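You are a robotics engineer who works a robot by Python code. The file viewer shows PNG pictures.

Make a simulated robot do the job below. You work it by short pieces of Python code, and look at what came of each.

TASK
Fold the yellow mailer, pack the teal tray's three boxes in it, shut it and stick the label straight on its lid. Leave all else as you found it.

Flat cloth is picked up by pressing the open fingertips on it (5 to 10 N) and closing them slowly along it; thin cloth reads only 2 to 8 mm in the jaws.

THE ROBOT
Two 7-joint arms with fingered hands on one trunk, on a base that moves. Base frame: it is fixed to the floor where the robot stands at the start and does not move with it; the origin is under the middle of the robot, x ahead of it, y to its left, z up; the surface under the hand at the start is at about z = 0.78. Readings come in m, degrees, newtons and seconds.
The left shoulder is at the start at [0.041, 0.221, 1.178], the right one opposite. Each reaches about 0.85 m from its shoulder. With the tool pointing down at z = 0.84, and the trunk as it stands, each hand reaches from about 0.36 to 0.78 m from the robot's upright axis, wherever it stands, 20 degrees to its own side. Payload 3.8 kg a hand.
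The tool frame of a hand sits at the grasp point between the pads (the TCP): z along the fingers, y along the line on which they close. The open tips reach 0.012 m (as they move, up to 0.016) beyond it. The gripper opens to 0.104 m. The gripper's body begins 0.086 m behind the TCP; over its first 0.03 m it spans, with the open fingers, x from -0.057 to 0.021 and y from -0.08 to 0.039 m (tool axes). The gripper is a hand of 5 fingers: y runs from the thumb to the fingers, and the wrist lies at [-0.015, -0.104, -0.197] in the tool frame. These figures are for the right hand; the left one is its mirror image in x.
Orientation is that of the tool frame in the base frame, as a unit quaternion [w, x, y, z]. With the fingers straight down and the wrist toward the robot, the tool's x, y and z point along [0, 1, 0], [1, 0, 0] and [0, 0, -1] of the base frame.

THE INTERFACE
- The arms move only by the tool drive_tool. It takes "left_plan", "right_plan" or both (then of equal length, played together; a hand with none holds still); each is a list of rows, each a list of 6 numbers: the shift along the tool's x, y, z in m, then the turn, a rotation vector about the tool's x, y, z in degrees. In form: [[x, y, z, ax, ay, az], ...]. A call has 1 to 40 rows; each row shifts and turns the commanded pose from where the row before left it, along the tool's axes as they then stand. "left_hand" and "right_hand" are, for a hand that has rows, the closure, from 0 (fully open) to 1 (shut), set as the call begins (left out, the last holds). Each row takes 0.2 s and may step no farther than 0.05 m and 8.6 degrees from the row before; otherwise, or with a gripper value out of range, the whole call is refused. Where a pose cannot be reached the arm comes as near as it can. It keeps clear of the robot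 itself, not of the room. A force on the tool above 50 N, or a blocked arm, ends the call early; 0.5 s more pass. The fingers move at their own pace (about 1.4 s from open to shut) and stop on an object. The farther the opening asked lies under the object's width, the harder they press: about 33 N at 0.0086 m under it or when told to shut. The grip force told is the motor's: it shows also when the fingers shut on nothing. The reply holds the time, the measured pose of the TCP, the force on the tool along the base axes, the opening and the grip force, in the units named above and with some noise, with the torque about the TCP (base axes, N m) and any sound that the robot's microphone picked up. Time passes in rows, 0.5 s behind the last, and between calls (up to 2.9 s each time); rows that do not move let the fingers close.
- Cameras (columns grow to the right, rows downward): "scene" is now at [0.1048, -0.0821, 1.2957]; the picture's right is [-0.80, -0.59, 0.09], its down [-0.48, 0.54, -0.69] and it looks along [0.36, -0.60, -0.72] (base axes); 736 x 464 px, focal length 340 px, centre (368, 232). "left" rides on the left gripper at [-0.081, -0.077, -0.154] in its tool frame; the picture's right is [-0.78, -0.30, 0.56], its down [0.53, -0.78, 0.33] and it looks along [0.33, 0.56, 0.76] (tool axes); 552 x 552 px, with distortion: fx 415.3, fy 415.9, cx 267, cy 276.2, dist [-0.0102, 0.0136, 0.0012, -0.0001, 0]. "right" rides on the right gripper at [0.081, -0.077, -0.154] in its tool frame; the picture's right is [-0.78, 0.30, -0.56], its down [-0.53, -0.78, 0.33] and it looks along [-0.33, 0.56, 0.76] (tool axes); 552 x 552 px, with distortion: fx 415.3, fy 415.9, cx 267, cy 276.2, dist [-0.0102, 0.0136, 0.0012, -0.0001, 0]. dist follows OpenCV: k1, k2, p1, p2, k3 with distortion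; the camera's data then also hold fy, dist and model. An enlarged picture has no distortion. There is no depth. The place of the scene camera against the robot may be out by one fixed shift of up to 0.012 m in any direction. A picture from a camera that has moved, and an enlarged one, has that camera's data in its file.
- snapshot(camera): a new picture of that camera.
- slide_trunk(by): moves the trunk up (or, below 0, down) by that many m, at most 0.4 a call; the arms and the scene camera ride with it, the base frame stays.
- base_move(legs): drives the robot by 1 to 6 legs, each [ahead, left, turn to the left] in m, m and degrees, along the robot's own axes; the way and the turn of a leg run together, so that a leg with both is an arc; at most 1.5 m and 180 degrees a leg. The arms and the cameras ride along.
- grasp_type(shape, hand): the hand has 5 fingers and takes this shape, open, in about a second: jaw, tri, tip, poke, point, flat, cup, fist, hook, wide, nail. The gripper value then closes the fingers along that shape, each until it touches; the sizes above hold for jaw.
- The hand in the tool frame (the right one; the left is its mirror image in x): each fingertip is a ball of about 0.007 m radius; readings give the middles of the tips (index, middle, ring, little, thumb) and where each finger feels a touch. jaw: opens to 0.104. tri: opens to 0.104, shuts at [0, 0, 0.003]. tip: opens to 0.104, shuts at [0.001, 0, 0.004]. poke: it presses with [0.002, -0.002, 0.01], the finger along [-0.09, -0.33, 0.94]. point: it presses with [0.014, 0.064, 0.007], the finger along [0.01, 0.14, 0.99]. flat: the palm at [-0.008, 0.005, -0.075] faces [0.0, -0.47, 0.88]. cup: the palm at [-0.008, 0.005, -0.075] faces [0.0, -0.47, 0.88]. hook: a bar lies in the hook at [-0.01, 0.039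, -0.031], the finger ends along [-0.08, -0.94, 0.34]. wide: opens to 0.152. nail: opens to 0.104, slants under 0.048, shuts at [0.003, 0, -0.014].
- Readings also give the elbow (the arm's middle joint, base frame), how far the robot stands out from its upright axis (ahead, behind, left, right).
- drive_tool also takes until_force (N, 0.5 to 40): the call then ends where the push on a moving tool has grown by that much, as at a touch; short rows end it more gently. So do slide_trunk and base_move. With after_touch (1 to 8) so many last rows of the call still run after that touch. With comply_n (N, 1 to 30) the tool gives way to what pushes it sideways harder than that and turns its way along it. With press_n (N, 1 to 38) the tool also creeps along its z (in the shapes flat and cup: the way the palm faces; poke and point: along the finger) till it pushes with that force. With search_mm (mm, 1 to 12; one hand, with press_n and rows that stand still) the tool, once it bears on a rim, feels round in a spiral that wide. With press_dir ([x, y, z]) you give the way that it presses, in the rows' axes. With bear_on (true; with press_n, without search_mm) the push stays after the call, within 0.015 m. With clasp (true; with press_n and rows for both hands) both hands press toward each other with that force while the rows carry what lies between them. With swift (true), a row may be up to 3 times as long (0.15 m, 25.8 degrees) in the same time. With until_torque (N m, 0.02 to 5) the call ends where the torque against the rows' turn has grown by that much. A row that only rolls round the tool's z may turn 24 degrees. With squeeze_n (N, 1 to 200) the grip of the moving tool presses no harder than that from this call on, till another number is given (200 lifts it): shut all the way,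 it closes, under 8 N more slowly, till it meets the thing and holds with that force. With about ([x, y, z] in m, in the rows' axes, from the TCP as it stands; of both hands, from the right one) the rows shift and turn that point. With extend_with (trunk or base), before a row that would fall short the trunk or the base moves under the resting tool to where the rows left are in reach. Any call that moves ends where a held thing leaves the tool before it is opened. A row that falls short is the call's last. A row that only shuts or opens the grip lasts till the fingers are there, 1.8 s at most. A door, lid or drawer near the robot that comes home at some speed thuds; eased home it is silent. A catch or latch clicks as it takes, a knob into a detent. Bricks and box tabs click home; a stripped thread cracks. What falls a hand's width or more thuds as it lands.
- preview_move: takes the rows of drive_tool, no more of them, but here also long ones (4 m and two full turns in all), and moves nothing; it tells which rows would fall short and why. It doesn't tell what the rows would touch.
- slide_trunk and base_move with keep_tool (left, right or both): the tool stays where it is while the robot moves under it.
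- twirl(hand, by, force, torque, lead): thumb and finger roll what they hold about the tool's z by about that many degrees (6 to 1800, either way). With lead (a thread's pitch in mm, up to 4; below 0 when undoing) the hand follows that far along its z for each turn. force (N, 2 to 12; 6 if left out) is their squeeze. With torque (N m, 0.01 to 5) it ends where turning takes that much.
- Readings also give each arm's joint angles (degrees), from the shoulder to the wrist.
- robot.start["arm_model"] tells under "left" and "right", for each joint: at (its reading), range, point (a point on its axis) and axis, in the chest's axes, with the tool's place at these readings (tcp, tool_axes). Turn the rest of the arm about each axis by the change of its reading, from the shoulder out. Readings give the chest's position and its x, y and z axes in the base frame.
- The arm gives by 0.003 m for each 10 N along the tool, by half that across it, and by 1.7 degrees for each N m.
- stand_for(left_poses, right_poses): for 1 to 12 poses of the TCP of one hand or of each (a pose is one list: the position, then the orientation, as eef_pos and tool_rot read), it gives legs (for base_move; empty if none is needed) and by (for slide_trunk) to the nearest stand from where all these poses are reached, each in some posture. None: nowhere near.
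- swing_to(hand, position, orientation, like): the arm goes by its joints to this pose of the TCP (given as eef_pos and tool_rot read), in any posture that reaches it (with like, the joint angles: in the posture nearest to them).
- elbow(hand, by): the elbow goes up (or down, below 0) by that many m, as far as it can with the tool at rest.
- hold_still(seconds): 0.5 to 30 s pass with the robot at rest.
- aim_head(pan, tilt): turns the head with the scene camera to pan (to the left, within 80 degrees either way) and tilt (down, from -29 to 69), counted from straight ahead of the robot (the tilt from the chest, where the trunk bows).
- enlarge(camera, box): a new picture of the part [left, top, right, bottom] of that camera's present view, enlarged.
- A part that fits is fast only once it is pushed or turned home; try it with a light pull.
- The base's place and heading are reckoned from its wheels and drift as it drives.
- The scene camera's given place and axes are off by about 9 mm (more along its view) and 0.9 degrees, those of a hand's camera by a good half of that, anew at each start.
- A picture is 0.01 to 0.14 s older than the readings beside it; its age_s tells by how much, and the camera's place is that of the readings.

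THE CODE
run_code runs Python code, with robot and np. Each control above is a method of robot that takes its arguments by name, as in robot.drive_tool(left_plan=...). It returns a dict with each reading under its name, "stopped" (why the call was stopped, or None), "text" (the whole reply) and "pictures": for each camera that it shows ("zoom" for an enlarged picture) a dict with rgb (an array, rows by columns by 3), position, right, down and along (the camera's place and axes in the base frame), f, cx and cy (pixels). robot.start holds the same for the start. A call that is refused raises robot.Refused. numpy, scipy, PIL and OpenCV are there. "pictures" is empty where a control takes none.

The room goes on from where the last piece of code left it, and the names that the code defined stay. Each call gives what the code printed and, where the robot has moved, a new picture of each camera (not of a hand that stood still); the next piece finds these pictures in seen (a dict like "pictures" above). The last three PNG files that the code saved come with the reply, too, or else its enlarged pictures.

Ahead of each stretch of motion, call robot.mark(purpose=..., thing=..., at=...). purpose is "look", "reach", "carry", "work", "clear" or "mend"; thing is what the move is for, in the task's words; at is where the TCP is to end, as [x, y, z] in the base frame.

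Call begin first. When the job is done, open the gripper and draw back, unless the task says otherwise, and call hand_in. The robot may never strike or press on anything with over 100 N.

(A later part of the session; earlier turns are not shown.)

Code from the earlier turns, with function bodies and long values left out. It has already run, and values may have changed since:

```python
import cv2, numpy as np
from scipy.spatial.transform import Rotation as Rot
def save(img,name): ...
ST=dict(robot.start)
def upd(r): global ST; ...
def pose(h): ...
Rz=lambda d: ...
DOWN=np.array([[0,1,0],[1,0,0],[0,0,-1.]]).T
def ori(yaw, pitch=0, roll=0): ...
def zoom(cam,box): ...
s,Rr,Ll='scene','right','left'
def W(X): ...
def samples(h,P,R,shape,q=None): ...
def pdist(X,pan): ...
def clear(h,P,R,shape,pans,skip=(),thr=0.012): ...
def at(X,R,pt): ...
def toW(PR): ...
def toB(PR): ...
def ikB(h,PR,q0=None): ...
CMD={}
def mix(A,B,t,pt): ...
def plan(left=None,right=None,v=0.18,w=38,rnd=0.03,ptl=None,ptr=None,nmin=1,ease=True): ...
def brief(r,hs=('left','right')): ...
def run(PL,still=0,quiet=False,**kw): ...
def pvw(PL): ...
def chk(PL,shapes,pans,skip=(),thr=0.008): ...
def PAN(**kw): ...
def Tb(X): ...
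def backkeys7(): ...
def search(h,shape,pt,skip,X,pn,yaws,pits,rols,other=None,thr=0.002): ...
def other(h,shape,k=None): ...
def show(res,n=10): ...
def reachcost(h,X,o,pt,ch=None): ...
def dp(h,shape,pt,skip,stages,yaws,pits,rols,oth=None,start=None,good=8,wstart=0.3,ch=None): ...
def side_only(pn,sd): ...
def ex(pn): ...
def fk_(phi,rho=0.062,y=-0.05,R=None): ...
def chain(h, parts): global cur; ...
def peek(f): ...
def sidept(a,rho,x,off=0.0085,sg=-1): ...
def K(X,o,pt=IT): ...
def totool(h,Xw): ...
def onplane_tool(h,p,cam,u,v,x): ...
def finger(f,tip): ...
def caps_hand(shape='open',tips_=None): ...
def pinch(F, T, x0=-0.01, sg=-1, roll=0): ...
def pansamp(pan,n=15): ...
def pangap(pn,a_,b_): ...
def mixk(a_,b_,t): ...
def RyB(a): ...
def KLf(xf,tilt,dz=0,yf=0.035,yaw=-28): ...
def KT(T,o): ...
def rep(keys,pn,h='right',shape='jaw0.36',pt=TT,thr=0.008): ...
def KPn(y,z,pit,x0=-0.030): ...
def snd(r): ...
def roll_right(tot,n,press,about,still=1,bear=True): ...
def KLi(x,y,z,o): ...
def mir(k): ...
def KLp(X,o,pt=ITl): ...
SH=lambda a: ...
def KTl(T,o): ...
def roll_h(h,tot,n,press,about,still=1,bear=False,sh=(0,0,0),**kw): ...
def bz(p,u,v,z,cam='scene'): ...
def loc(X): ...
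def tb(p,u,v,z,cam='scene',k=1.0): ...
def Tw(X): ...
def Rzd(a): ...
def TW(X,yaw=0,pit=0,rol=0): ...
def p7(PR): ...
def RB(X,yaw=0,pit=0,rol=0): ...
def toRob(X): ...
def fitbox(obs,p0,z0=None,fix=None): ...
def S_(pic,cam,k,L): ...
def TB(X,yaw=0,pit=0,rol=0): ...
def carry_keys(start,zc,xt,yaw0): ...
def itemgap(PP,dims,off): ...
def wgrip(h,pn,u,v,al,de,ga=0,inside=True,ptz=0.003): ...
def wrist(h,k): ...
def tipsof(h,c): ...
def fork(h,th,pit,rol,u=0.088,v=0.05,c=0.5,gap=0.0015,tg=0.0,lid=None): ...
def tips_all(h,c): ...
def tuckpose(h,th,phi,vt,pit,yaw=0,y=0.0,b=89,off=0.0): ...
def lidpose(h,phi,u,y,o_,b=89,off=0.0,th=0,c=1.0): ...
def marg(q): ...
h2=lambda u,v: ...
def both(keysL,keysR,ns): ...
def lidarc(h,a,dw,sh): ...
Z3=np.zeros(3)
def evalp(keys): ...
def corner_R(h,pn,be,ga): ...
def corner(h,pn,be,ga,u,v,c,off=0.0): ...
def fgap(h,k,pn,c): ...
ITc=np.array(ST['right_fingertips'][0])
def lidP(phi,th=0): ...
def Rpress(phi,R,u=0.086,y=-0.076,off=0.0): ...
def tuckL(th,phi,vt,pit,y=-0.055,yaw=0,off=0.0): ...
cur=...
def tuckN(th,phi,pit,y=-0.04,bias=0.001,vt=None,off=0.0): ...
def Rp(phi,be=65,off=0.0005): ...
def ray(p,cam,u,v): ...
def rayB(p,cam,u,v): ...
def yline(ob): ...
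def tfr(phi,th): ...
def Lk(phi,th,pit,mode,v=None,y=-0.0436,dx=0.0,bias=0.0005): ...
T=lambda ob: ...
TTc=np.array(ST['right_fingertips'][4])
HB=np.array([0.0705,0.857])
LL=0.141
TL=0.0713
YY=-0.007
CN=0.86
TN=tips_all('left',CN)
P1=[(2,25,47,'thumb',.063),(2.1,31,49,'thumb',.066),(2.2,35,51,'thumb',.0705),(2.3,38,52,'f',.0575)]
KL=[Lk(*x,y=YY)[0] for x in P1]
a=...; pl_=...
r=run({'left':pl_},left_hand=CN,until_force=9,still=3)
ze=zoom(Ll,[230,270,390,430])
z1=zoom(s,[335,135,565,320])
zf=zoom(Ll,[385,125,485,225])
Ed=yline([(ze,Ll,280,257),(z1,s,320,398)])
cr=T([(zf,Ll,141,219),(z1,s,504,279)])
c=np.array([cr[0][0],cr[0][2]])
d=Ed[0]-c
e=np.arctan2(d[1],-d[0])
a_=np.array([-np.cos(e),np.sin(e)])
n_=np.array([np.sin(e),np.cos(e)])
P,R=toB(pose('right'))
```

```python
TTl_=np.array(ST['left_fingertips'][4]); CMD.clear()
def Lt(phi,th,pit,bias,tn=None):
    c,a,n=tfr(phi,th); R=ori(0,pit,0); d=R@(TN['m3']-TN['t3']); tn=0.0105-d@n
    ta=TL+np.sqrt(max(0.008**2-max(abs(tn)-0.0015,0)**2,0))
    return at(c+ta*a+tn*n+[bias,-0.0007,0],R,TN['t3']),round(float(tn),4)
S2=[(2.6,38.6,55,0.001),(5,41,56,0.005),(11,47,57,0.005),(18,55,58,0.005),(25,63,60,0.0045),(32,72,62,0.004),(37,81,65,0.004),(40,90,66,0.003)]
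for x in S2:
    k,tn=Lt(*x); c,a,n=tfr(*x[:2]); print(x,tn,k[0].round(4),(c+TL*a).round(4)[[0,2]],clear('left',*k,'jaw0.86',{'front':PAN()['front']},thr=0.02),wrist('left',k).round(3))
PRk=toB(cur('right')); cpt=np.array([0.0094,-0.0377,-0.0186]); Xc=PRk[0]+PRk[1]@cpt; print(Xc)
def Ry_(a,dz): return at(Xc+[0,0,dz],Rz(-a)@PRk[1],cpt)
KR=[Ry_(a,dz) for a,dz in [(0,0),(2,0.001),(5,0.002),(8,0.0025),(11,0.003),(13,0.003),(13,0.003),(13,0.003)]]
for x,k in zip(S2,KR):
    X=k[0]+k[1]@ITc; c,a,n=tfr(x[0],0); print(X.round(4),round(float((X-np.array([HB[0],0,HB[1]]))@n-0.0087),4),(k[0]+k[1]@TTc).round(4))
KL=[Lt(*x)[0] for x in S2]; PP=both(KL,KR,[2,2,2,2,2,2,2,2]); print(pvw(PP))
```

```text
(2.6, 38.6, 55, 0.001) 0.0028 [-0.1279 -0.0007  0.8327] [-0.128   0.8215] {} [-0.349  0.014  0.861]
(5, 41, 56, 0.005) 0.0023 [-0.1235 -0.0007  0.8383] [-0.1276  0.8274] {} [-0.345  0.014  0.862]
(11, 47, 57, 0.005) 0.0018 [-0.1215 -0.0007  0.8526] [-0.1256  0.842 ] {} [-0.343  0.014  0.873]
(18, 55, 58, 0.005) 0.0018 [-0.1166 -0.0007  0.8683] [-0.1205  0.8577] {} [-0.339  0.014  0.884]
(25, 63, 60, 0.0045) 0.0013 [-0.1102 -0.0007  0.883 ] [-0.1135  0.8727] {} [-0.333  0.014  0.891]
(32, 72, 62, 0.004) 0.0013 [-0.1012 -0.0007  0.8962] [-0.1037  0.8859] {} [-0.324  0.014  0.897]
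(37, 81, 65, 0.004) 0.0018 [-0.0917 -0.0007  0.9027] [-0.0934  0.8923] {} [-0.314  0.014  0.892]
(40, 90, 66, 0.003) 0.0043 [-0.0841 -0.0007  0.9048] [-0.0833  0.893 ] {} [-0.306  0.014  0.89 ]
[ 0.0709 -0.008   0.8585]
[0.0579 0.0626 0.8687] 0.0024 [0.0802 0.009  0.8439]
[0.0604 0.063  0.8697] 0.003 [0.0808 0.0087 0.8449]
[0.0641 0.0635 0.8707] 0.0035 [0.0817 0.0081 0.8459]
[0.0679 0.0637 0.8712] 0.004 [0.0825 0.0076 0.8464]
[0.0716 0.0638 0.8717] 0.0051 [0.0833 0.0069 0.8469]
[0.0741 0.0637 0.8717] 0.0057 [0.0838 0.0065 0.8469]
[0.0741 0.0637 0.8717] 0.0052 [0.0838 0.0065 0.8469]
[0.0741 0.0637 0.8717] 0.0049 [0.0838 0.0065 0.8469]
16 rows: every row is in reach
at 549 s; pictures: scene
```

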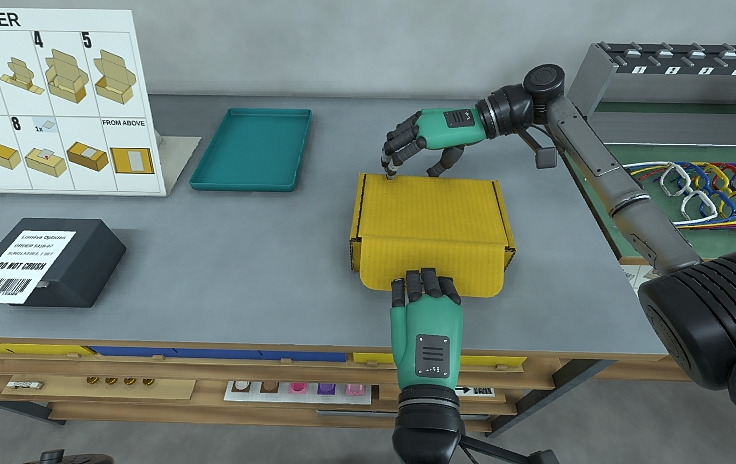

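```python
KR=[Ry_(a,dz) for a,dz in [(0,0),(2,0.0005),(5,0.001),(8,0.001),(11,0.001),(13,0.001),(13,0.001),(13,0.001)]]
PP=both(KL,KR,[2,2,2,2,2,2,2,2])
robot.mark(purpose='work',thing='mailer tuck flap',at=toW(KL[-1])[0].tolist())
r=run({h:v[:8] for h,v in PP.items()},until_force=18); print(ST['left_fingertips'])
```

```text
t=551.4 stop=None
 l tcp[-0.1171 -0.0003  0.8659] idx[-0.1094 -0.0064  0.8736] thb[-0.1219  0.0001  0.8544] F[-4.1  0.3  0.3] w=0.0144 g=2.7 q=[31, 16, -85, 113, -71, -84, 82]
 r tcp[0.0787 0.0347 0.8598] idx[0.0694 0.063  0.8676] thb[0.0835 0.0082 0.8438] F[4.  0.2 3.9] w=0.0467 g=0.1 q=[56, 20, -29, 64, 94, -78, -82]
  >left_touch: [[-0.0063, 0.0072, 0.0059], [0.0155, 0.0101, 0.0101], -, -, [0.0003, -0.0145, -0.0157]]
  >right_touch: [[0.0101, 0.0309, 0.0121], -, -, -, [0.0066, -0.0396, -0.0197]]
  >left joints allow a turn about the tool's z of: [270.0, -70.0]
  >right joints allow a turn about the tool's z of: [190.0, -50.0]
[[-0.0061, 0.0107, 0.0024], [0.0106, 0.0121, 0.0026], [0.0283, 0.0096, -0.0001], [0.0434, 0.0115, -0.0117], [0.0003, -0.0123, 0.0021]]
at 551 s; pictures: scene, right, left
```

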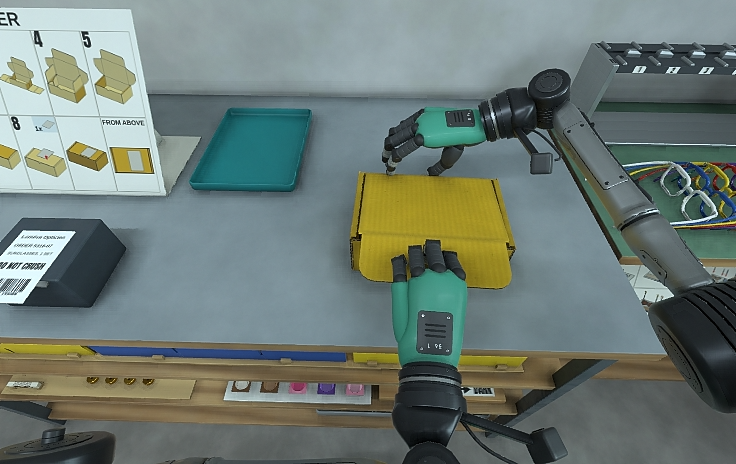

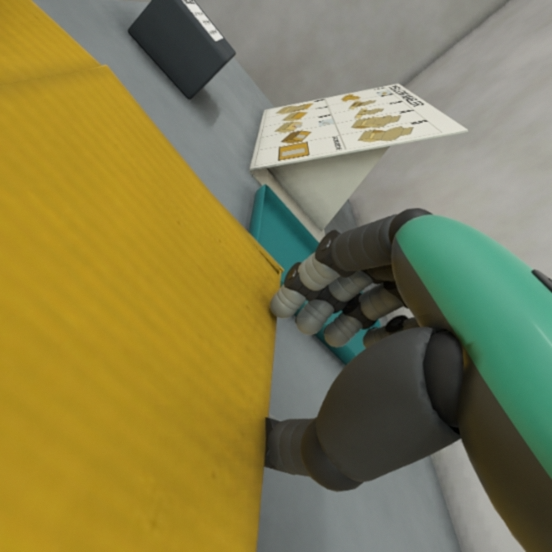

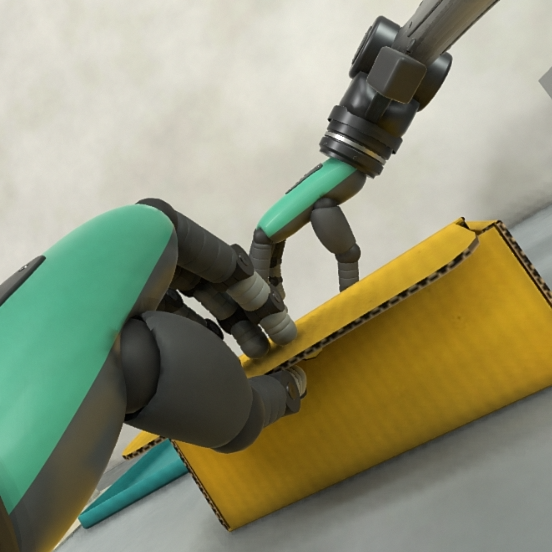

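```python
r=upd(robot.hold_still(seconds=1.0)); brief(r)
pl=robot.snapshot(camera='left')['pictures']['left']; pr=seen['right']
ze=zoom(Ll,[230,270,390,430]); save(ze['rgb'],'b.png'); z1=zoom(s,[335,135,565,320]); save(z1['rgb'],'s.png'); zf=zoom(Ll,[420,185,520,285]); save(zf['rgb'],'a.png')
```

```text
t=552.4 stop=None
 l tcp[-0.1144  0.0003  0.8647] idx[-0.1039 -0.0064  0.8746] thb[-0.1198  0.0005  0.851 ] F[-2.3 -0.3 -0.2] w=0.0150 g=1.6 q=[31, 16, -85, 113, -70, -84, 82]
 r tcp[0.0791 0.0347 0.8596] idx[0.0699 0.063  0.8673] thb[0.0825 0.008  0.8434] F[3.7 0.4 3.7] w=0.0467 g=0.0 q=[56, 20, -29, 64, 94, -78, -82]
  >left_mean force: [-2.4, 1.12, 0.28]
  >left_touch: [[-0.0054, 0.009, 0.0078], [0.0138, 0.0121, 0.0103], -, -, [-0.0002, -0.0157, -0.0182]]
  >right_mean force: [3.97, -1.39, 4.08]
  >right_touch: [[0.0088, 0.0319, 0.0122], -, -, -, [0.009, -0.039, -0.0184]]
at 552 s; pictures: scene, b.png, s.png, a.png
```

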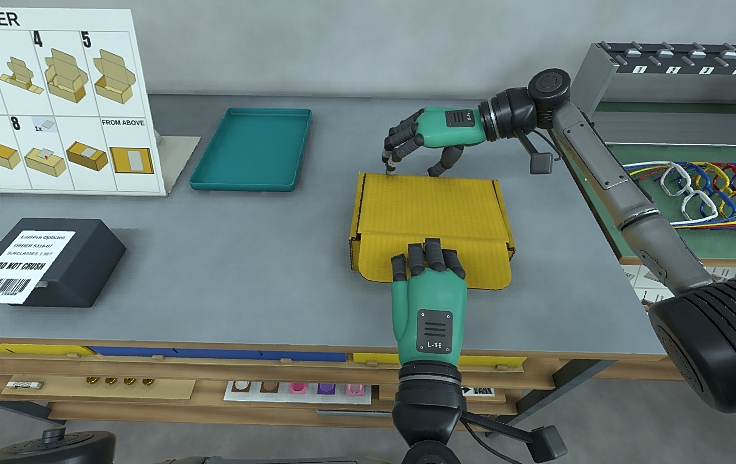

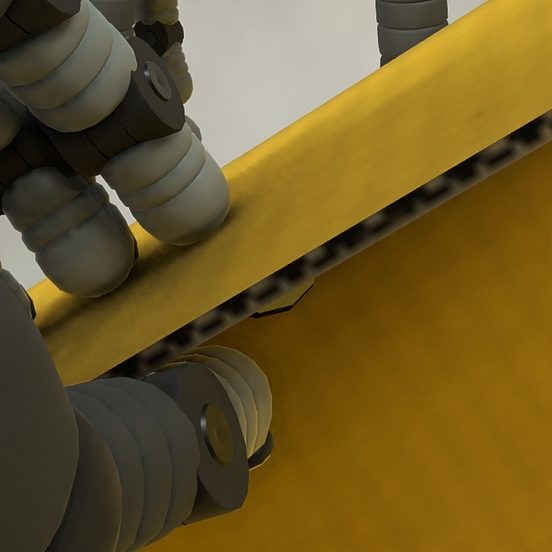

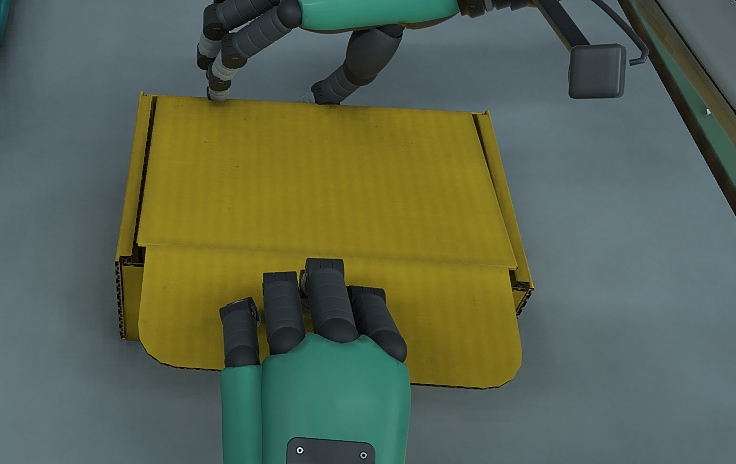

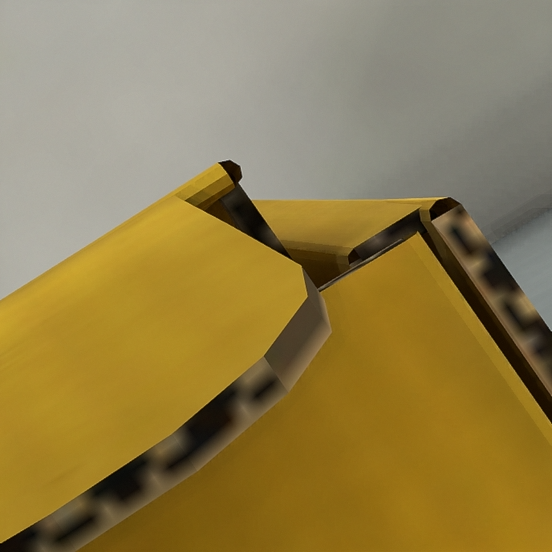

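```python
Ed=yline([(ze,Ll,280,268),(z1,s,320,377)]); cr=T([(zf,Ll,177,197),(z1,s,508,270)]); print(Ed,cr)
c=np.array([cr[0][0],cr[0][2]]); d=Ed[0]-c; e=np.arctan2(d[1],-d[0]); print(np.linalg.norm(d),np.degrees(e), 'phi',np.degrees(np.arcsin((c[1]-0.0015-HB[1])/LL)))
P,R=toB(pose('left'))
for t in np.array(ST['left_fingertips'])[[0,1,2,4]]: print((P+R@t)[[0,2]].round(4))
```

```text
(array([-0.1404,  0.8637]), array([ 0., -0.])) (array([-0.071 , -0.0966,  0.8723]), 0.7)
0.06993082296098051 -7.064041792800399 phi 5.616663493483833
[-0.1039  0.8746]
[-0.1037  0.8758]
[-0.1078  0.8745]
[-0.1198  0.851 ]
at 552 s; pictures: none, as the robot has not moved
```

```python
Xs,rs,ns=samples('left',np.zeros(3),np.eye(3),'jaw1.00'); Xs=Xs.copy(); Xs[[n_[0] in 'imrl' for n_ in ns],1]-=0.002
for pit in (35,42,50):
    A=Xs@ori(0,pit,0).T; t=''
    for z in np.arange(-0.008,0.042,0.004):
        dz=abs(A[:,2]-z); x=np.where(dz<rs,A[:,0]+np.sqrt(np.maximum(rs**2-dz**2,0)),-9); i=x.argmax(); t+=' %.0f:%.1f%s'%(z*1000,x[i]*1000,ns[i])
    print(pit,t,' lowest',(A[:,2]-rs).min().round(4))
for c,yaw,pit,rol in [(0.4,56,-32,0),(0.4,56,-30,-15),(0.4,56,-30,15),(0.25,62,-26,0),(0.25,62,-26,-15),(0.55,48,-36,0)]:
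    tp=tips_all('right',c); k=at([0.0795,0.006,0.851],ori(yaw,pit,rol),tp['i3']); th=k[0]+k[1]@tp['t3']; c_,a_,n_=tfr(39,0); H=np.array([HB[0],0,HB[1]])
    print(c,yaw,pit,rol,ikB('right',k)[:2],'thumb u %.3f n %.4f y %.3f'%((th-H)@a_,(th-H)@n_,th[1]),clear('right',*k,'jaw%.2f'%c,lidP(39,105),thr=0.005))
```

```text
35  -8:2.4t3 -4:12.6i3 0:13.6m3 4:15.4m3 8:18.1m2 12:21.0m2 16:21.6m2 20:20.4m2 24:19.8m2 28:19.8m2 32:19.5m2 36:18.9m2 40:20.3m1  lowest -0.0142
42  -8:3.3t3 -4:12.1i3 0:13.6i3 4:14.6m3 8:15.3m3 12:18.4m2 16:19.6m2 20:19.1m2 24:17.4m2 28:16.5m2 32:15.6m2 36:15.2m2 40:14.4m2  lowest -0.0148
50  -8:4.4t3 -4:11.2i3 0:13.4i3 4:13.4m3 8:13.9m3 12:15.1m2 16:17.0m2 20:17.0m2 24:15.1m2 28:13.1m2 32:12.0m2 36:10.6m2 40:8.9m2  lowest -0.0154
0.4 56 -32 0 (array([  76.,   15.,  -51.,   61.,   55., -100.,  -19.]), np.float64(0.0)) thumb u 0.040 n 0.0140 y -0.051 {'i3-back': 1, 'i3-lid': 3, 't3-lid': 4}
0.4 56 -30 -15 (array([ 70.,  18., -51.,  76.,  43., -99., -20.]), np.float64(0.0)) thumb u 0.040 n 0.0127 y -0.051 {'i3-back': 1, 't3-lid': 2, 'i2-back': 3, 'i3-lid': 3, 'i2-lid': 3}
0.4 56 -30 15 (array([ 78.,  13., -49.,  48.,  65., -99., -18.]), np.float64(0.0)) thumb u 0.038 n 0.0105 y -0.053 {'t3-lid': 0, 'i3-back': 1, 'i3-lid': 3}
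0.25 62 -26 0 (array([ 72.,  19., -47.,  69.,  57., -97., -24.]), np.float64(0.0)) thumb u 0.041 n 0.0123 y -0.070 {'i3-back': 1, 't3-lid': 2, 'i3-lid': 3, 'i2-back': 5, 'i2-lid': 5}
0.25 62 -26 -15 (array([ 67.,  22., -47.,  82.,  45., -96., -26.]), np.float64(0.0)) thumb u 0.042 n 0.0133 y -0.069 {'i3-back': 1, 'i2-back': 1, 'i3-lid': 1, 'i2-lid': 1, 't3-lid': 3}
0.55 48 -36 0 (array([  78.,   11.,  -53.,   53.,   53., -101.,  -12.]), np.float64(0.0)) thumb u 0.035 n 0.0123 y -0.034 {'i3-back': 1, 't3-lid': 2, 'i3-lid': 3}
at 552 s; pictures: none, as the robot has not moved
```

```python
import inspect
ps=robot.snapshot(camera='scene')
from PIL import Image
Image.fromarray(ps['pictures']['scene']['rgb']).save('s.png')
pl=robot.snapshot(camera='left'); Image.fromarray(pl['pictures']['left']['rgb']).save('l.png')
pr=robot.snapshot(camera='right'); Image.fromarray(pr['pictures']['right']['rgb']).save('r.png')
```

```text
at 552 s; pictures: s.png, l.png, r.png
```

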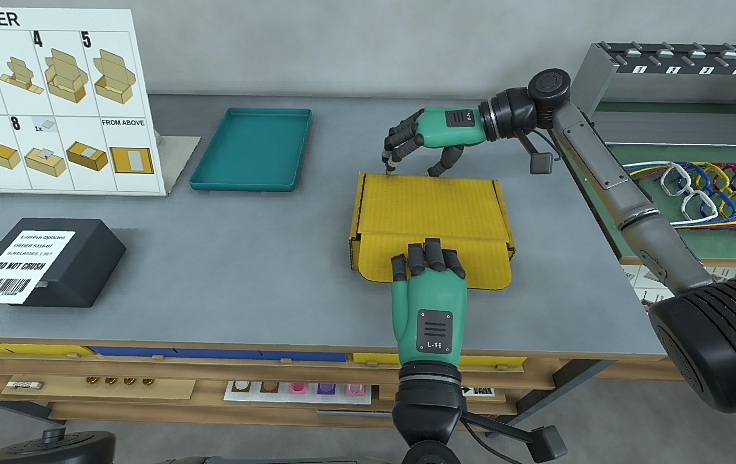

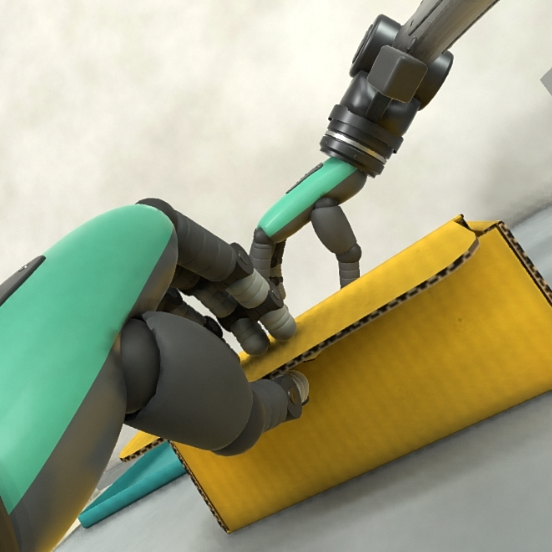

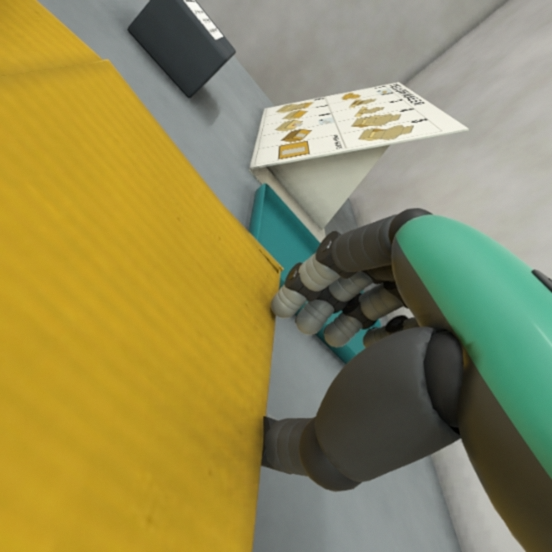

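```python
def Rback(c,yaw,pit,rol,X=(0.0805,0.008,0.849)):
    return at(X,ori(yaw,pit,rol),tips_all('right',c)['i3'])
def phimax(k,c):
    Xs,rr,nm=samples('right',k[0],k[1],'jaw%.2f'%c)
    for ph in np.arange(10,60,0.5):
        pn=lidP(ph,100)
        d=pdist(Xs,pn['lid'])-rr
        if d.min()<0.0: 
            i=d.argmin(); return ph,str(nm[i]),Xs[i].round(3)
    return None
print(list(lidP(30,100).keys()))
for c in (0.4,0.2,0.0):
  for yaw,pit,rol in [(56,-31,-10),(56,-31,0),(45,-31,-10),(45,-33,-20),(56,-15,-10),(45,-15,-10),(35,-33,-20),(65,-28,-10)]:
    k=Rback(c,yaw,pit,rol)
    print(c,(yaw,pit,rol),k[0].round(3),ikB('right',k),phimax(k,c),clear('right',k[0],k[1],'jaw%.2f'%c,{n:p for n,p in lidP(30,100).items() if n!='lid'},thr=0.004))
# left profile
for c in (0.86,1.0):
  for pit in (35,42,48,55):
    X,rr,nm=samples('left',np.zeros(3),ori(0,pit,0),'jaw%.2f'%c)
    prof=[]
    for z in np.arange(-0.006,0.04,0.004):
        m=np.abs(X[:,2]-z)<rr
        xs=X[m,0]+np.sqrt(rr[m]**2-(X[m,2]-z)**2); i=xs.argmax(); prof.append('%d:%.1f%s'%(round(z*1000),xs[i]*1000,nm[m][i]))
    print(c,pit,' '.join(prof))
```

```text
['base', 'front', 'earFR', 'earFL', 'back', 'earBR', 'earBL', 'lid', 'tuck', 'wingR', 'wingL', 'outR', 'stripR', 'inR', 'outL', 'stripL', 'inL']
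0.4 (56, -31, -10) [ 0.068 -0.02   0.872] (array([ 72.,  16., -51.,  71.,  47., -99., -20.]), np.float64(0.0), np.float64(0.0)) (np.float64(42.5), 't3', array([ 0.049, -0.049,  0.891])) {'i3-back': 1}
0.4 (56, -31, 0) [ 0.068 -0.021  0.871] (array([ 75.,  15., -50.,  62.,  55., -99., -19.]), np.float64(0.0), np.float64(0.0)) (np.float64(41.5), 't3', array([ 0.049, -0.049,  0.89 ])) {'i3-back': 1}
0.4 (45, -31, -10) [ 0.063 -0.017  0.872] (array([  72.,   15.,  -50.,   70.,   45., -101.,   -9.]), np.float64(0.0), np.float64(0.0)) (np.float64(33.5), 't3', array([ 0.039, -0.042,  0.891])) {'i3-back': 1}
0.4 (45, -33, -20) [ 0.063 -0.015  0.874] (array([  71.,   14.,  -53.,   74.,   38., -102.,  -12.]), np.float64(0.0), np.float64(0.0)) (np.float64(37.5), 't3', array([ 0.04 , -0.04 ,  0.894])) {'i3-back': 1}
0.4 (56, -15, -10) [ 0.065 -0.024  0.863] (array([ 59.,  24., -40.,  87.,  46., -89., -19.]), np.float64(0.0), np.float64(0.0)) (np.float64(10.0), 't3', array([ 0.044, -0.056,  0.871])) {'i3-back': 1, 'i2-back': 4}
0.4 (45, -15, -10) [ 0.059 -0.021  0.863] (array([ 57.,  22., -39.,  89.,  39., -92.,  -8.]), np.float64(0.0), np.float64(0.0)) (np.float64(10.0), 't3', array([ 0.032, -0.048,  0.871])) {'i3-back': 1}
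0.4 (35, -33, -20) [ 0.06  -0.012  0.874] (array([  72.,   12.,  -53.,   71.,   36., -104.,   -3.]), np.float64(0.0), np.float64(0.0)) (np.float64(32.5), 't3', array([ 0.032, -0.032,  0.894])) {'i3-back': 1}
0.4 (65, -28, -10) [ 0.072 -0.022  0.871] (array([ 70.,  19., -50.,  73.,  50., -96., -28.]), np.float64(0.0), np.float64(0.0)) (np.float64(48.5), 't3', array([ 0.057, -0.055,  0.887])) {'i3-back': 1, 'i2-back': 3}
0.2 (56, -31, -10) [ 0.063 -0.027  0.877] (array([  71.,   18.,  -50.,   73.,   48., -100.,  -19.]), np.float64(0.0), np.float64(0.0)) (np.float64(44.0), 't3', array([ 0.039, -0.063,  0.901])) {'i3-back': 1, 'i2-back': 4}
0.2 (56, -31, 0) [ 0.063 -0.028  0.876] (array([  74.,   16.,  -49.,   64.,   55., -100.,  -18.]), np.float64(0.0), np.float64(0.0)) (np.float64(43.0), 't3', array([ 0.039, -0.064,  0.9  ])) {'i3-back': 1}
0.2 (45, -31, -10) [ 0.057 -0.023  0.877] (array([  71.,   17.,  -49.,   73.,   45., -102.,   -9.]), np.float64(0.0), np.float64(0.0)) (np.float64(35.5), 't3', array([ 0.026, -0.054,  0.901])) {'i3-back': 1}
0.2 (45, -33, -20) [ 0.057 -0.022  0.879] (array([  71.,   16.,  -52.,   77.,   38., -103.,  -12.]), np.float64(0.0), np.float64(0.0)) (np.float64(39.0), 't3', array([ 0.028, -0.052,  0.905])) {'i3-back': 1, 'i2-back': 3}
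0.2 (56, -15, -10) [ 0.06  -0.032  0.865] (array([ 58.,  25., -39.,  89.,  47., -90., -19.]), np.float64(0.0), np.float64(0.0)) (np.float64(12.5), 't3', array([ 0.033, -0.073,  0.876])) {'i3-back': 1, 'i2-back': 2}
0.2 (45, -15, -10) [ 0.052 -0.028  0.865] (array([ 56.,  23., -38.,  92.,  40., -93.,  -8.]), np.float64(0.0), np.float64(0.0)) (np.float64(10.0), 't3', array([ 0.018, -0.062,  0.876])) {'i3-back': 1, 'i2-back': 4}
0.2 (35, -33, -20) [ 0.053 -0.017  0.879] (array([  71.,   14.,  -52.,   74.,   36., -106.,   -3.]), np.float64(0.0), np.float64(0.0)) (np.float64(34.0), 't3', array([ 0.018, -0.042,  0.905])) {'i3-back': 1}
0.2 (65, -28, -10) [ 0.068 -0.031  0.875] (array([ 70.,  20., -49.,  76.,  50., -97., -28.]), np.float64(0.0), np.float64(0.0)) (np.float64(49.5), 't3', array([ 0.05 , -0.071,  0.897])) {'i3-back': 1, 'i2-back': 2}
0.0 (56, -31, -10) [ 0.058 -0.035  0.882] (array([  71.,   19.,  -49.,   76.,   48., -101.,  -19.]), np.float64(0.0), np.float64(0.0)) (np.float64(44.5), 't3', array([ 0.029, -0.078,  0.912])) {'i3-back': 1, 'i2-back': 2}
0.0 (56, -31, 0) [ 0.059 -0.035  0.881] (array([  73.,   18.,  -49.,   67.,   55., -102.,  -18.]), np.float64(0.0), np.float64(0.0)) (np.float64(44.0), 't3', array([ 0.029, -0.079,  0.911])) {'i3-back': 1}
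0.0 (45, -31, -10) [ 0.051 -0.03   0.882] (array([  70.,   18.,  -48.,   76.,   45., -104.,   -8.]), np.float64(0.0), np.float64(0.0)) (np.float64(36.5), 't3', array([ 0.014, -0.067,  0.912])) {'i3-back': 1, 'i2-back': 3}
0.0 (45, -33, -20) [ 0.051 -0.028  0.885] (array([  70.,   17.,  -52.,   79.,   38., -105.,  -11.]), np.float64(0.0), np.float64(0.0)) (np.float64(39.5), 't3', array([ 0.015, -0.065,  0.916])) {'i3-back': 1, 'i2-back': 1}
0.0 (56, -15, -10) [ 0.054 -0.041  0.868] (array([ 57.,  26., -38.,  91.,  47., -91., -19.]), np.float64(0.0), np.float64(0.0)) (np.float64(10.0), 'i2', array([0.078, 0.01 , 0.866])) {'i3-back': 0, 'i2-back': 0}
0.0 (45, -15, -10) [ 0.045 -0.035  0.868] (array([ 55.,  24., -37.,  94.,  40., -94.,  -8.]), np.float64(0.0), np.float64(0.0)) (np.float64(11.5), 't3', array([ 0.004, -0.076,  0.881])) {'i3-back': 1, 'i2-back': 1}
0.0 (35, -33, -20) [ 0.045 -0.022  0.885] (array([  70.,   15.,  -51.,   77.,   37., -108.,   -2.]), np.float64(0.0), np.float64(0.0)) (np.float64(35.0), 't3', array([ 0.004, -0.052,  0.916])) {'i3-back': 1, 'i2-back': 2}
0.0 (65, -28, -10) [ 0.065 -0.039  0.88 ] (array([ 69.,  21., -48.,  78.,  51., -98., -28.]), np.float64(0.0), np.float64(0.0)) (np.float64(50.0), 't3', array([ 0.042, -0.088,  0.906])) {'i3-back': 1, 'i2-back': 1}
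0.86 35 -6:-4.7t3 -2:16.0m3 2:20.6m3 6:21.6m3 10:23.0m3 14:26.0m2 18:28.5m2 22:28.8m2 26:27.4m2 30:26.5m2 34:26.4m2 38:25.9m2
0.86 42 -6:-4.4t3 -2:-12.6t3 2:18.8m3 6:20.5m3 10:21.3m3 14:21.9m3 18:24.8m2 22:26.2m2 26:25.8m2 30:23.8m2 34:22.5m2 38:21.6m2
0.86 48 -6:-4.4t3 -2:-17.4t3 2:16.6m3 6:19.5m3 10:19.4m3 14:20.3m3 18:21.0m2 22:23.4m2 26:23.6m2 30:22.1m2 34:19.8m2 38:18.5m2
0.86 55 -6:-4.8t3 -2:-22.1t2 2:-30.8t2 6:17.8m3 10:18.6m3 14:18.5m3 18:18.0m3 22:19.6m2 26:20.6m2 30:19.8m2 34:16.6m2 38:14.3m2
1.0 35 -6:10.6i3 -2:14.7i3 2:15.9m3 6:17.1m3 10:20.6m2 14:22.9m2 18:23.1m2 22:21.9m2 26:21.3m2 30:21.3m2 34:21.2m2 38:20.7m2
1.0 42 -6:3.3t3 -2:14.0i3 2:15.1i3 6:16.2m3 10:17.1m3 14:20.2m2 18:21.1m2 22:20.3m2 26:18.8m2 30:18.0m2 34:16.9m2 38:16.5m2
1.0 48 -6:4.0t3 -2:13.3i3 2:14.8i3 6:15.2m3 10:15.3m3 14:17.6m2 18:19.1m2 22:18.7m2 26:16.4m2 30:14.9m2 34:14.1m2 38:13.0m2
1.0 55 -6:4.9t3 -2:12.0i3 2:14.3i3 6:14.0i3 10:14.4m3 14:14.4m3 18:16.5m2 22:16.6m2 26:14.8m2 30:12.2m2 34:10.5m2 38:8.6m2
at 552 s; pictures: none, as the robot has not moved
```

```python
CMD.clear()
P0,R0=toB(pose('left')); print(P0, ST['left_ft_force'], ST['right_ft_force'])
for X,pit,yaw in [((-0.162,0,0.863),58,0),((-0.165,0,0.846),50,0),((-0.165,0,0.846),42,0)]:
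    k=(np.array(X),ori(yaw,pit,0))
    PL=plan(left=[(np.array([-0.16,0,0.862]),ori(0,56,0)),k],v=0.08)
    print(X,pit,ikB('left',k),pvw(PL))
print(ST['text'][-900:])
```

```text
[-0.1144  0.0003  0.8647] [-2.2, 0.6, -0.2] [3.6, -1.1, 3.7]
(-0.162, 0, 0.863) 58 (array([ 27.,  17., -90., 116., -76., -88.,  81.]), np.float64(0.0), np.float64(0.0)) 6 rows: every row is in reach
(-0.165, 0, 0.846) 50 (array([ 26.,  16., -88., 118., -69., -88.,  78.]), np.float64(0.0), np.float64(0.0)) 6 rows: every row is in reach
(-0.165, 0, 0.846) 42 (array([ 25.,  15., -84., 121., -60., -90.,  72.]), np.float64(0.0), np.float64(0.0)) 7 rows: every row is in reach
96, 0.864]
right_eef_pos: [0.5772, -0.5725, 0.8596]
right_tool_rot: [0.116, 0.145, 0.961, 0.203]
right_ft_force: [3.6, -1.1, 3.7]
right_mean force: [3.97, -1.39, 4.08]
right_wrist_torque: [0.08, -0.02, 0.17]
right_gripper_width: 0.0467
right_grasp_force: 0.0
right_shape: jaw
right_fingertips: [[0.0058, 0.0299, 0.0045], [-0.0106, 0.0312, 0.0037], [-0.0268, 0.0311, -0.0004], [-0.0431, 0.0333, -0.0123], [0.0013, -0.0312, 0.0031]]
right_touch: [[0.0088, 0.0319, 0.0122], -, -, -, [0.009, -0.039, -0.0184]]
right_joint angles: [55.8, 20.4, -29.0, 63.8, 93.9, -78.0, -81.9]
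right_elbow: [0.1846, -0.6922, 0.9556]
trunk travel left (down, up): [-0.21, 0.247]
robot x, y, heading: [0.0313, -0.3091, -19.9]
stands out: [0.65, 0.358, 0.332, 0.382]
chest position: [0.0465, -0.3149, 1.1361]
chest axes: [[0.929, -0.3341, -0.1592], [0.3384, 0.941, 0.0], [0.1498, -0.0539, 0.9872]]
head pan, tilt: [0.0, 42.0]
at 552 s; pictures: scene
```

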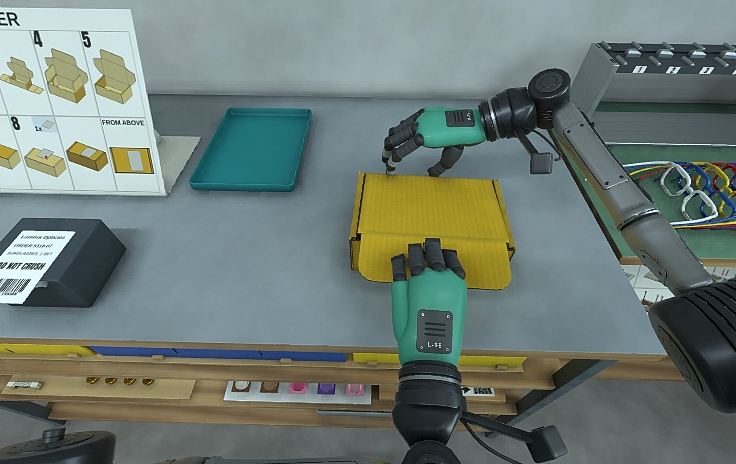

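```python
kL=(np.array([-0.168,-0.005,0.856]),ori(0,52,0))
robot.mark(purpose='reach',thing='tuck flap edge of the mailer',at=W(kL[0]).tolist())
PL=plan(left=[(np.array([-0.156,-0.003,0.861]),ori(0,56,0)),kL],v=0.07,rnd=0.01)
r=run(PL,still=2); brief(r)
```

```text
t=554.3 stop=None
 l tcp[-0.1687 -0.0058  0.8565] idx[-0.1572 -0.0123  0.8653] thb[-0.1753 -0.0056  0.8434] F[-0.5 -0.  -0.6] w=0.0149 g=0.0 q=[26, 15, -89, 118, -71, -89, 78]
  >left_mean force: [-0.16, -0.31, 0.31]
  >right_mean force: [0.69, -0.74, 4.68]
  >right_touch: [[0.011, 0.0319, 0.0119], -, -, -, [0.0089, -0.038, -0.0182]]
  >left joints allow a turn about the tool's z of: [260.0, -50.0]
t=554.3 stop=None
 l tcp[-0.1687 -0.0058  0.8565] idx[-0.1572 -0.0123  0.8653] thb[-0.1753 -0.0056  0.8434] F[-0.5 -0.  -0.6] w=0.0149 g=0.0 q=[26, 15, -89, 118, -71, -89, 78]
 r tcp[0.0782 0.0346 0.8597] idx[0.0691 0.0629 0.8675] thb[0.0825 0.0071 0.8435] F[ 1.5 -0.3  3.8] w=0.0463 g=0.0 q=[56, 20, -29, 64, 94, -78, -82]
  >left_mean force: [-0.16, -0.31, 0.31]
  >right_mean force: [0.69, -0.74, 4.68]
  >right_touch: [[0.011, 0.0319, 0.0119], -, -, -, [0.0089, -0.038, -0.0182]]
  >left joints allow a turn about the tool's z of: [260.0, -50.0]
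at 554 s; pictures: scene, left
```

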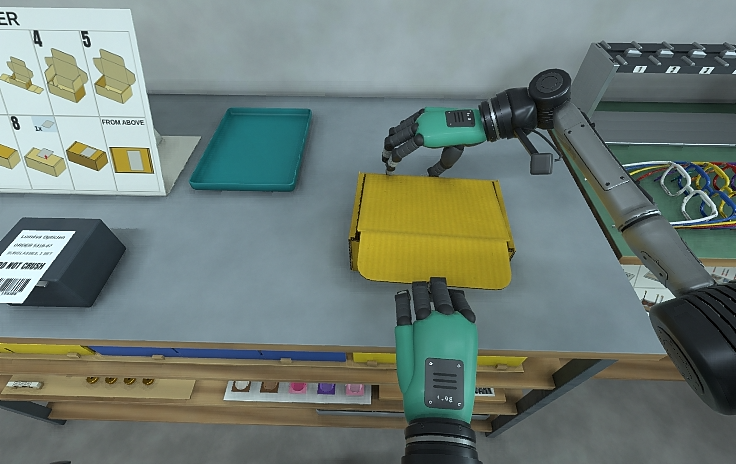

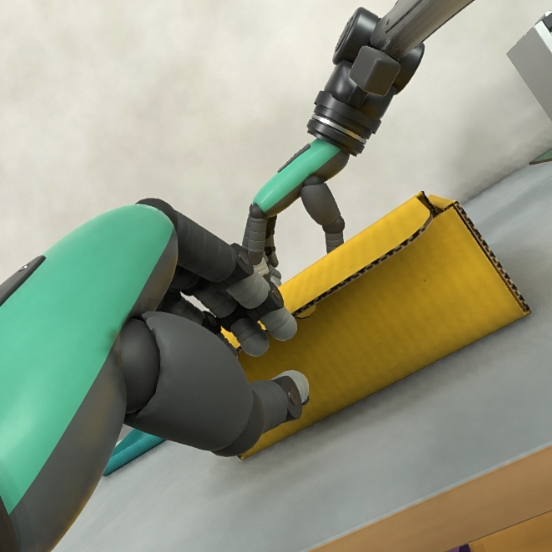

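```python
zs=zoom(s,[335,165,535,305]); zl=zoom(Ll,[270,160,490,380])
save(zs['rgb'],'a.png'); save(zl['rgb'],'b.png'); print(zs['rgb'].shape,zl['rgb'].shape)
```

```text
(464, 736, 3) (552, 552, 3)
at 554 s; pictures: a.png, b.png
```

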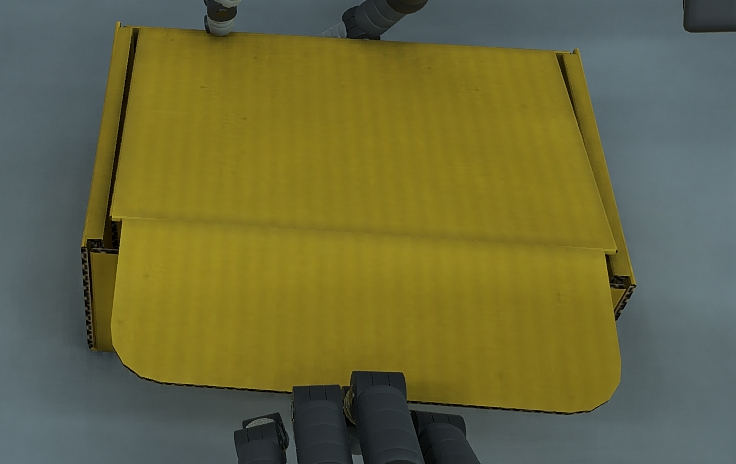

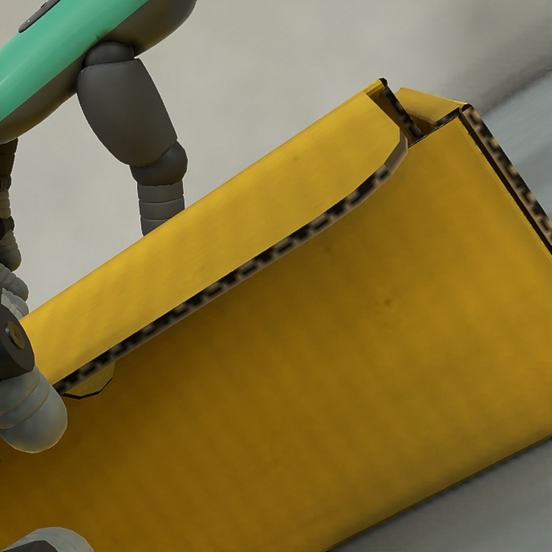

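```python
print('edge top',yline([(zs,s,200,383),(zs,s,540,409),(zl,Ll,100,354),(zl,Ll,330,205)]))
print('crease',yline([(zs,s,150,219),(zs,s,580,248),(zl,Ll,60,288),(zl,Ll,340,107)]))
cR=0.3; IT3=tips_all('right',cR)['i3']
kB=Rback(cR,56,-31,-10)
k1=at((0.086,0.066,0.880),ori(90,12,-10),IT3)
k2=at((0.094,0.035,0.876),ori(76,-16,-10),IT3)
k3=at((0.089,0.010,0.862),ori(58,-30,-10),IT3)
PL=plan(right=[k1,k2,k3,kB],v=0.12,ptr=IT3,rnd=0.01)
print(pvw(PL)); print(chk(PL,{'right':'jaw%.2f'%cR,'left':'jaw0.86'},lidP(6,15)))
for p in PL['right']:
    P,R=toB(p); tt=tips_all('right',cR); print((P+R@tt['i3']).round(3),(P+R@tt['t3']).round(3))
```

```text
edge top (array([-0.1409,  0.8664]), array([-0.4,  0.4,  0.3, -0.3]))
crease (array([-0.0701,  0.8763]), array([-0.4,  0.4, -0.6,  0.6]))
12 rows: every row is in reach
near: {'r:i3-back': (1, 11), 'r:t2-back': (2, 0), 'r:t2-lid': (2, 0), 'r:t3-back': (4, 0), 'r:t3-lid': (4, 0), 'r:i2-back': (4, 11), 'r:i2-lid': (4, 11), 'r:i3-lid': (5, 11)} gap: (160, 'i1', 'cam', 1)
[0.071 0.072 0.875] [ 0.086 -0.008  0.843]
[0.077 0.07  0.877] [ 0.088 -0.013  0.852]
[0.084 0.065 0.879] [ 0.09  -0.021  0.863]
[0.088 0.059 0.879] [ 0.089 -0.028  0.872]
[0.09  0.052 0.878] [ 0.086 -0.035  0.881]
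[0.091 0.045 0.877] [ 0.083 -0.041  0.89 ]
[0.093 0.038 0.876] [ 0.08  -0.046  0.898]
[0.093 0.03  0.873] [ 0.074 -0.049  0.903]
[0.092 0.023 0.869] [ 0.066 -0.053  0.905]
[0.09  0.015 0.865] [ 0.059 -0.055  0.906]
[0.085 0.009 0.856] [ 0.05  -0.056  0.902]
[0.081 0.008 0.849] [ 0.044 -0.056  0.896]
at 554 s; pictures: scene
```

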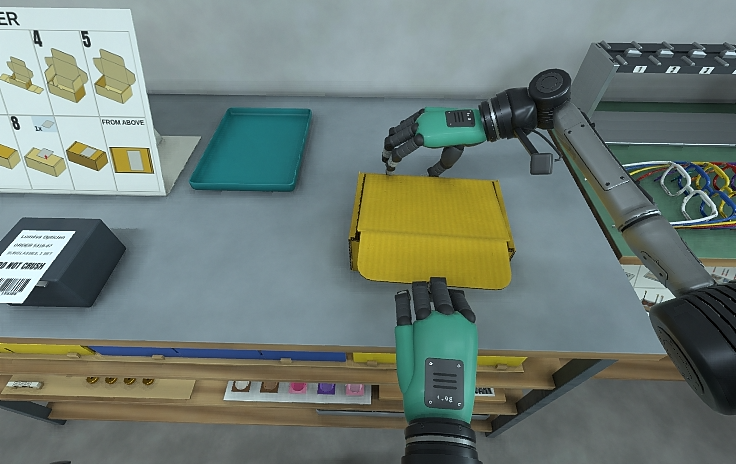

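```python
kL=(np.array([-0.165,-0.006,0.851]),ori(0,51,0))
robot.mark(purpose='reach',thing='back wall of the mailer (to back it while the flap is folded)',at=W(kB[0]).tolist())
PL=plan(left=[kL],right=[k1,k2,k3,kB],v=0.12,ptr=IT3,rnd=0.01)
r=run(PL,still=2,right_hand=cR); 
```

```text
t=557.2 stop=None
 l tcp[-0.1652 -0.0065  0.853 ] idx[-0.1536 -0.0131  0.8616] thb[-0.1721 -0.0064  0.8401] F[-0.5 -0.3 -0.4] w=0.0149 g=0.0 q=[26, 15, -88, 117, -70, -89, 78]
 r tcp[ 0.0656 -0.0223  0.8717] idx[0.0807 0.0085 0.8453] thb[ 0.0439 -0.0559  0.8929] F[-0.2 -0.4 -0.1] w=0.0725 g=0.0 q=[74, 18, -54, 72, 51, -98, -18]
  >left_mean force: [-0.13, 0.49, 0.34]
  >right_mean force: [-0.18, 0.13, 0.14]
  >left joints allow a turn about the tool's z of: [260.0, -50.0]
  >right joints allow a turn about the tool's z of: [80.0, -50.0]
at 557 s; pictures: scene, right, left
```

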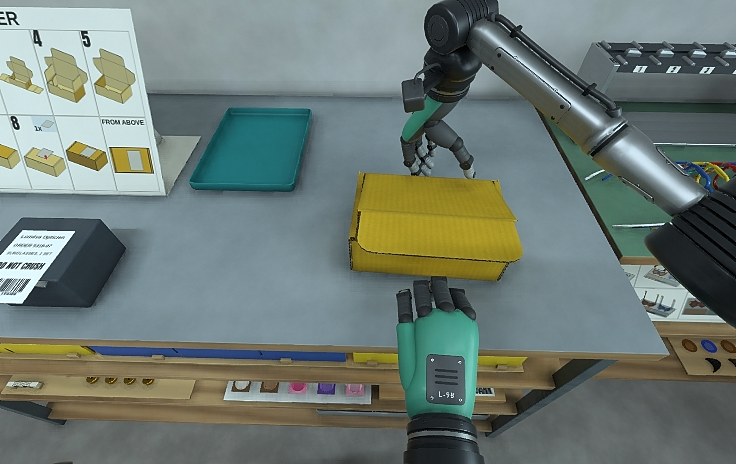

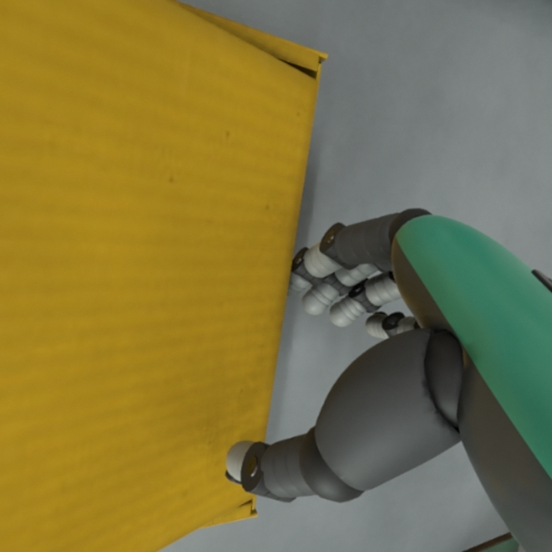

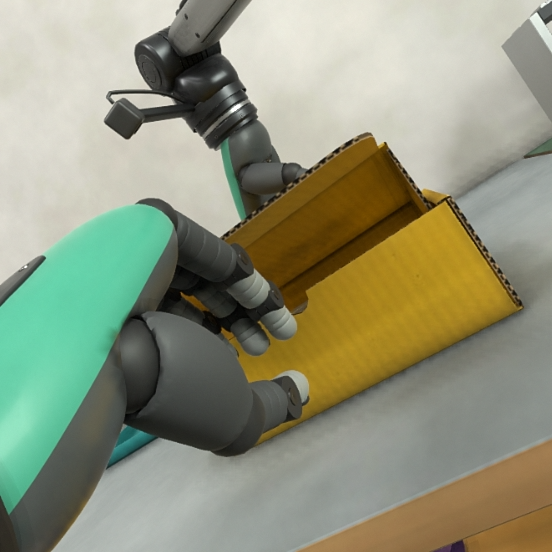

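```python
zs=zoom(s,[335,155,535,295]); zl=zoom(Ll,[215,110,485,380])
save(zs['rgb'],'a.png'); save(zl['rgb'],'b.png')
```

```text
at 557 s; pictures: a.png, b.png
```

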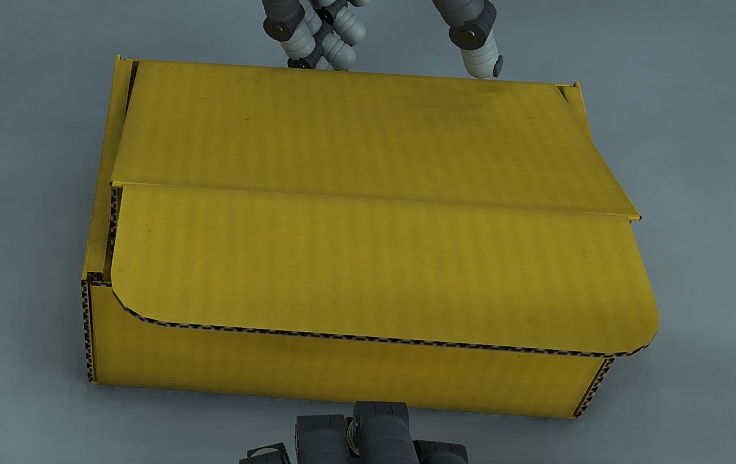

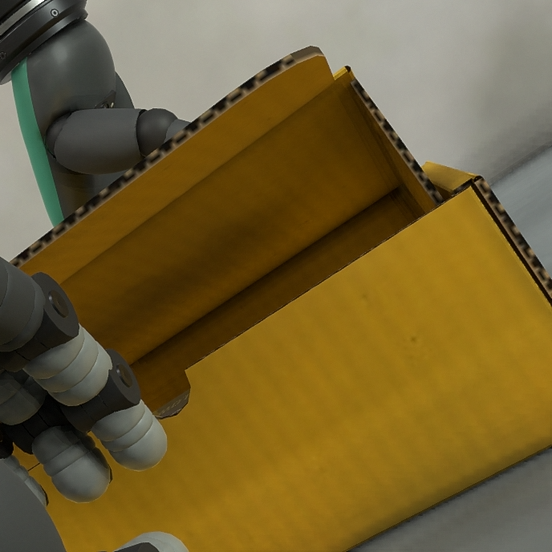

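```python
e_,_=yline([(zs,s,200,328),(zs,s,580,353),(zl,Ll,40,246),(zl,Ll,250,86)]); print('edge mid',e_,_)
print('crease R corner',T([(zs,s,640,217),(zl,Ll,347,68)]))
def state(x,z):
    d=np.array([x,z])-HB; r_=np.linalg.norm(d); th=np.degrees(np.arccos(np.clip((r_**2-LL**2-TL**2)/(2*LL*TL),-1,1)))
    a=np.degrees(np.arctan2(d[1],-d[0])); return round(a+np.degrees(np.arcsin(TL*np.sin(np.radians(th))/r_)),1),round(th,1),round(-a,1)
print(state(*e_))
for x,z in [(-0.125,0.903),(-0.115,0.895),(-0.10,0.886),(-0.085,0.879),(-0.072,0.876),(-0.062,0.875)]: print(x,z,state(x,z))
```

```text
edge mid [-0.1336  0.9136] [ 0.  -0.  -0.1  0.1]
crease R corner (array([-0.0623, -0.1015,  0.9073]), 0.4)
(np.float64(18.3), np.float64(8.3), np.float64(-15.5))
-0.125 0.903 (np.float64(26.5), np.float64(40.1), np.float64(-13.2))
-0.115 0.895 (np.float64(30.0), np.float64(57.2), np.float64(-11.6))
-0.1 0.886 (np.float64(33.2), np.float64(75.8), np.float64(-9.7))
-0.085 0.879 (np.float64(35.1), np.float64(90.9), np.float64(-8.1))
-0.072 0.876 (np.float64(36.6), np.float64(102.3), np.float64(-7.6))
-0.062 0.875 (np.float64(37.7), np.float64(110.6), np.float64(-7.7))
at 557 s; pictures: none, as the robot has not moved
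```

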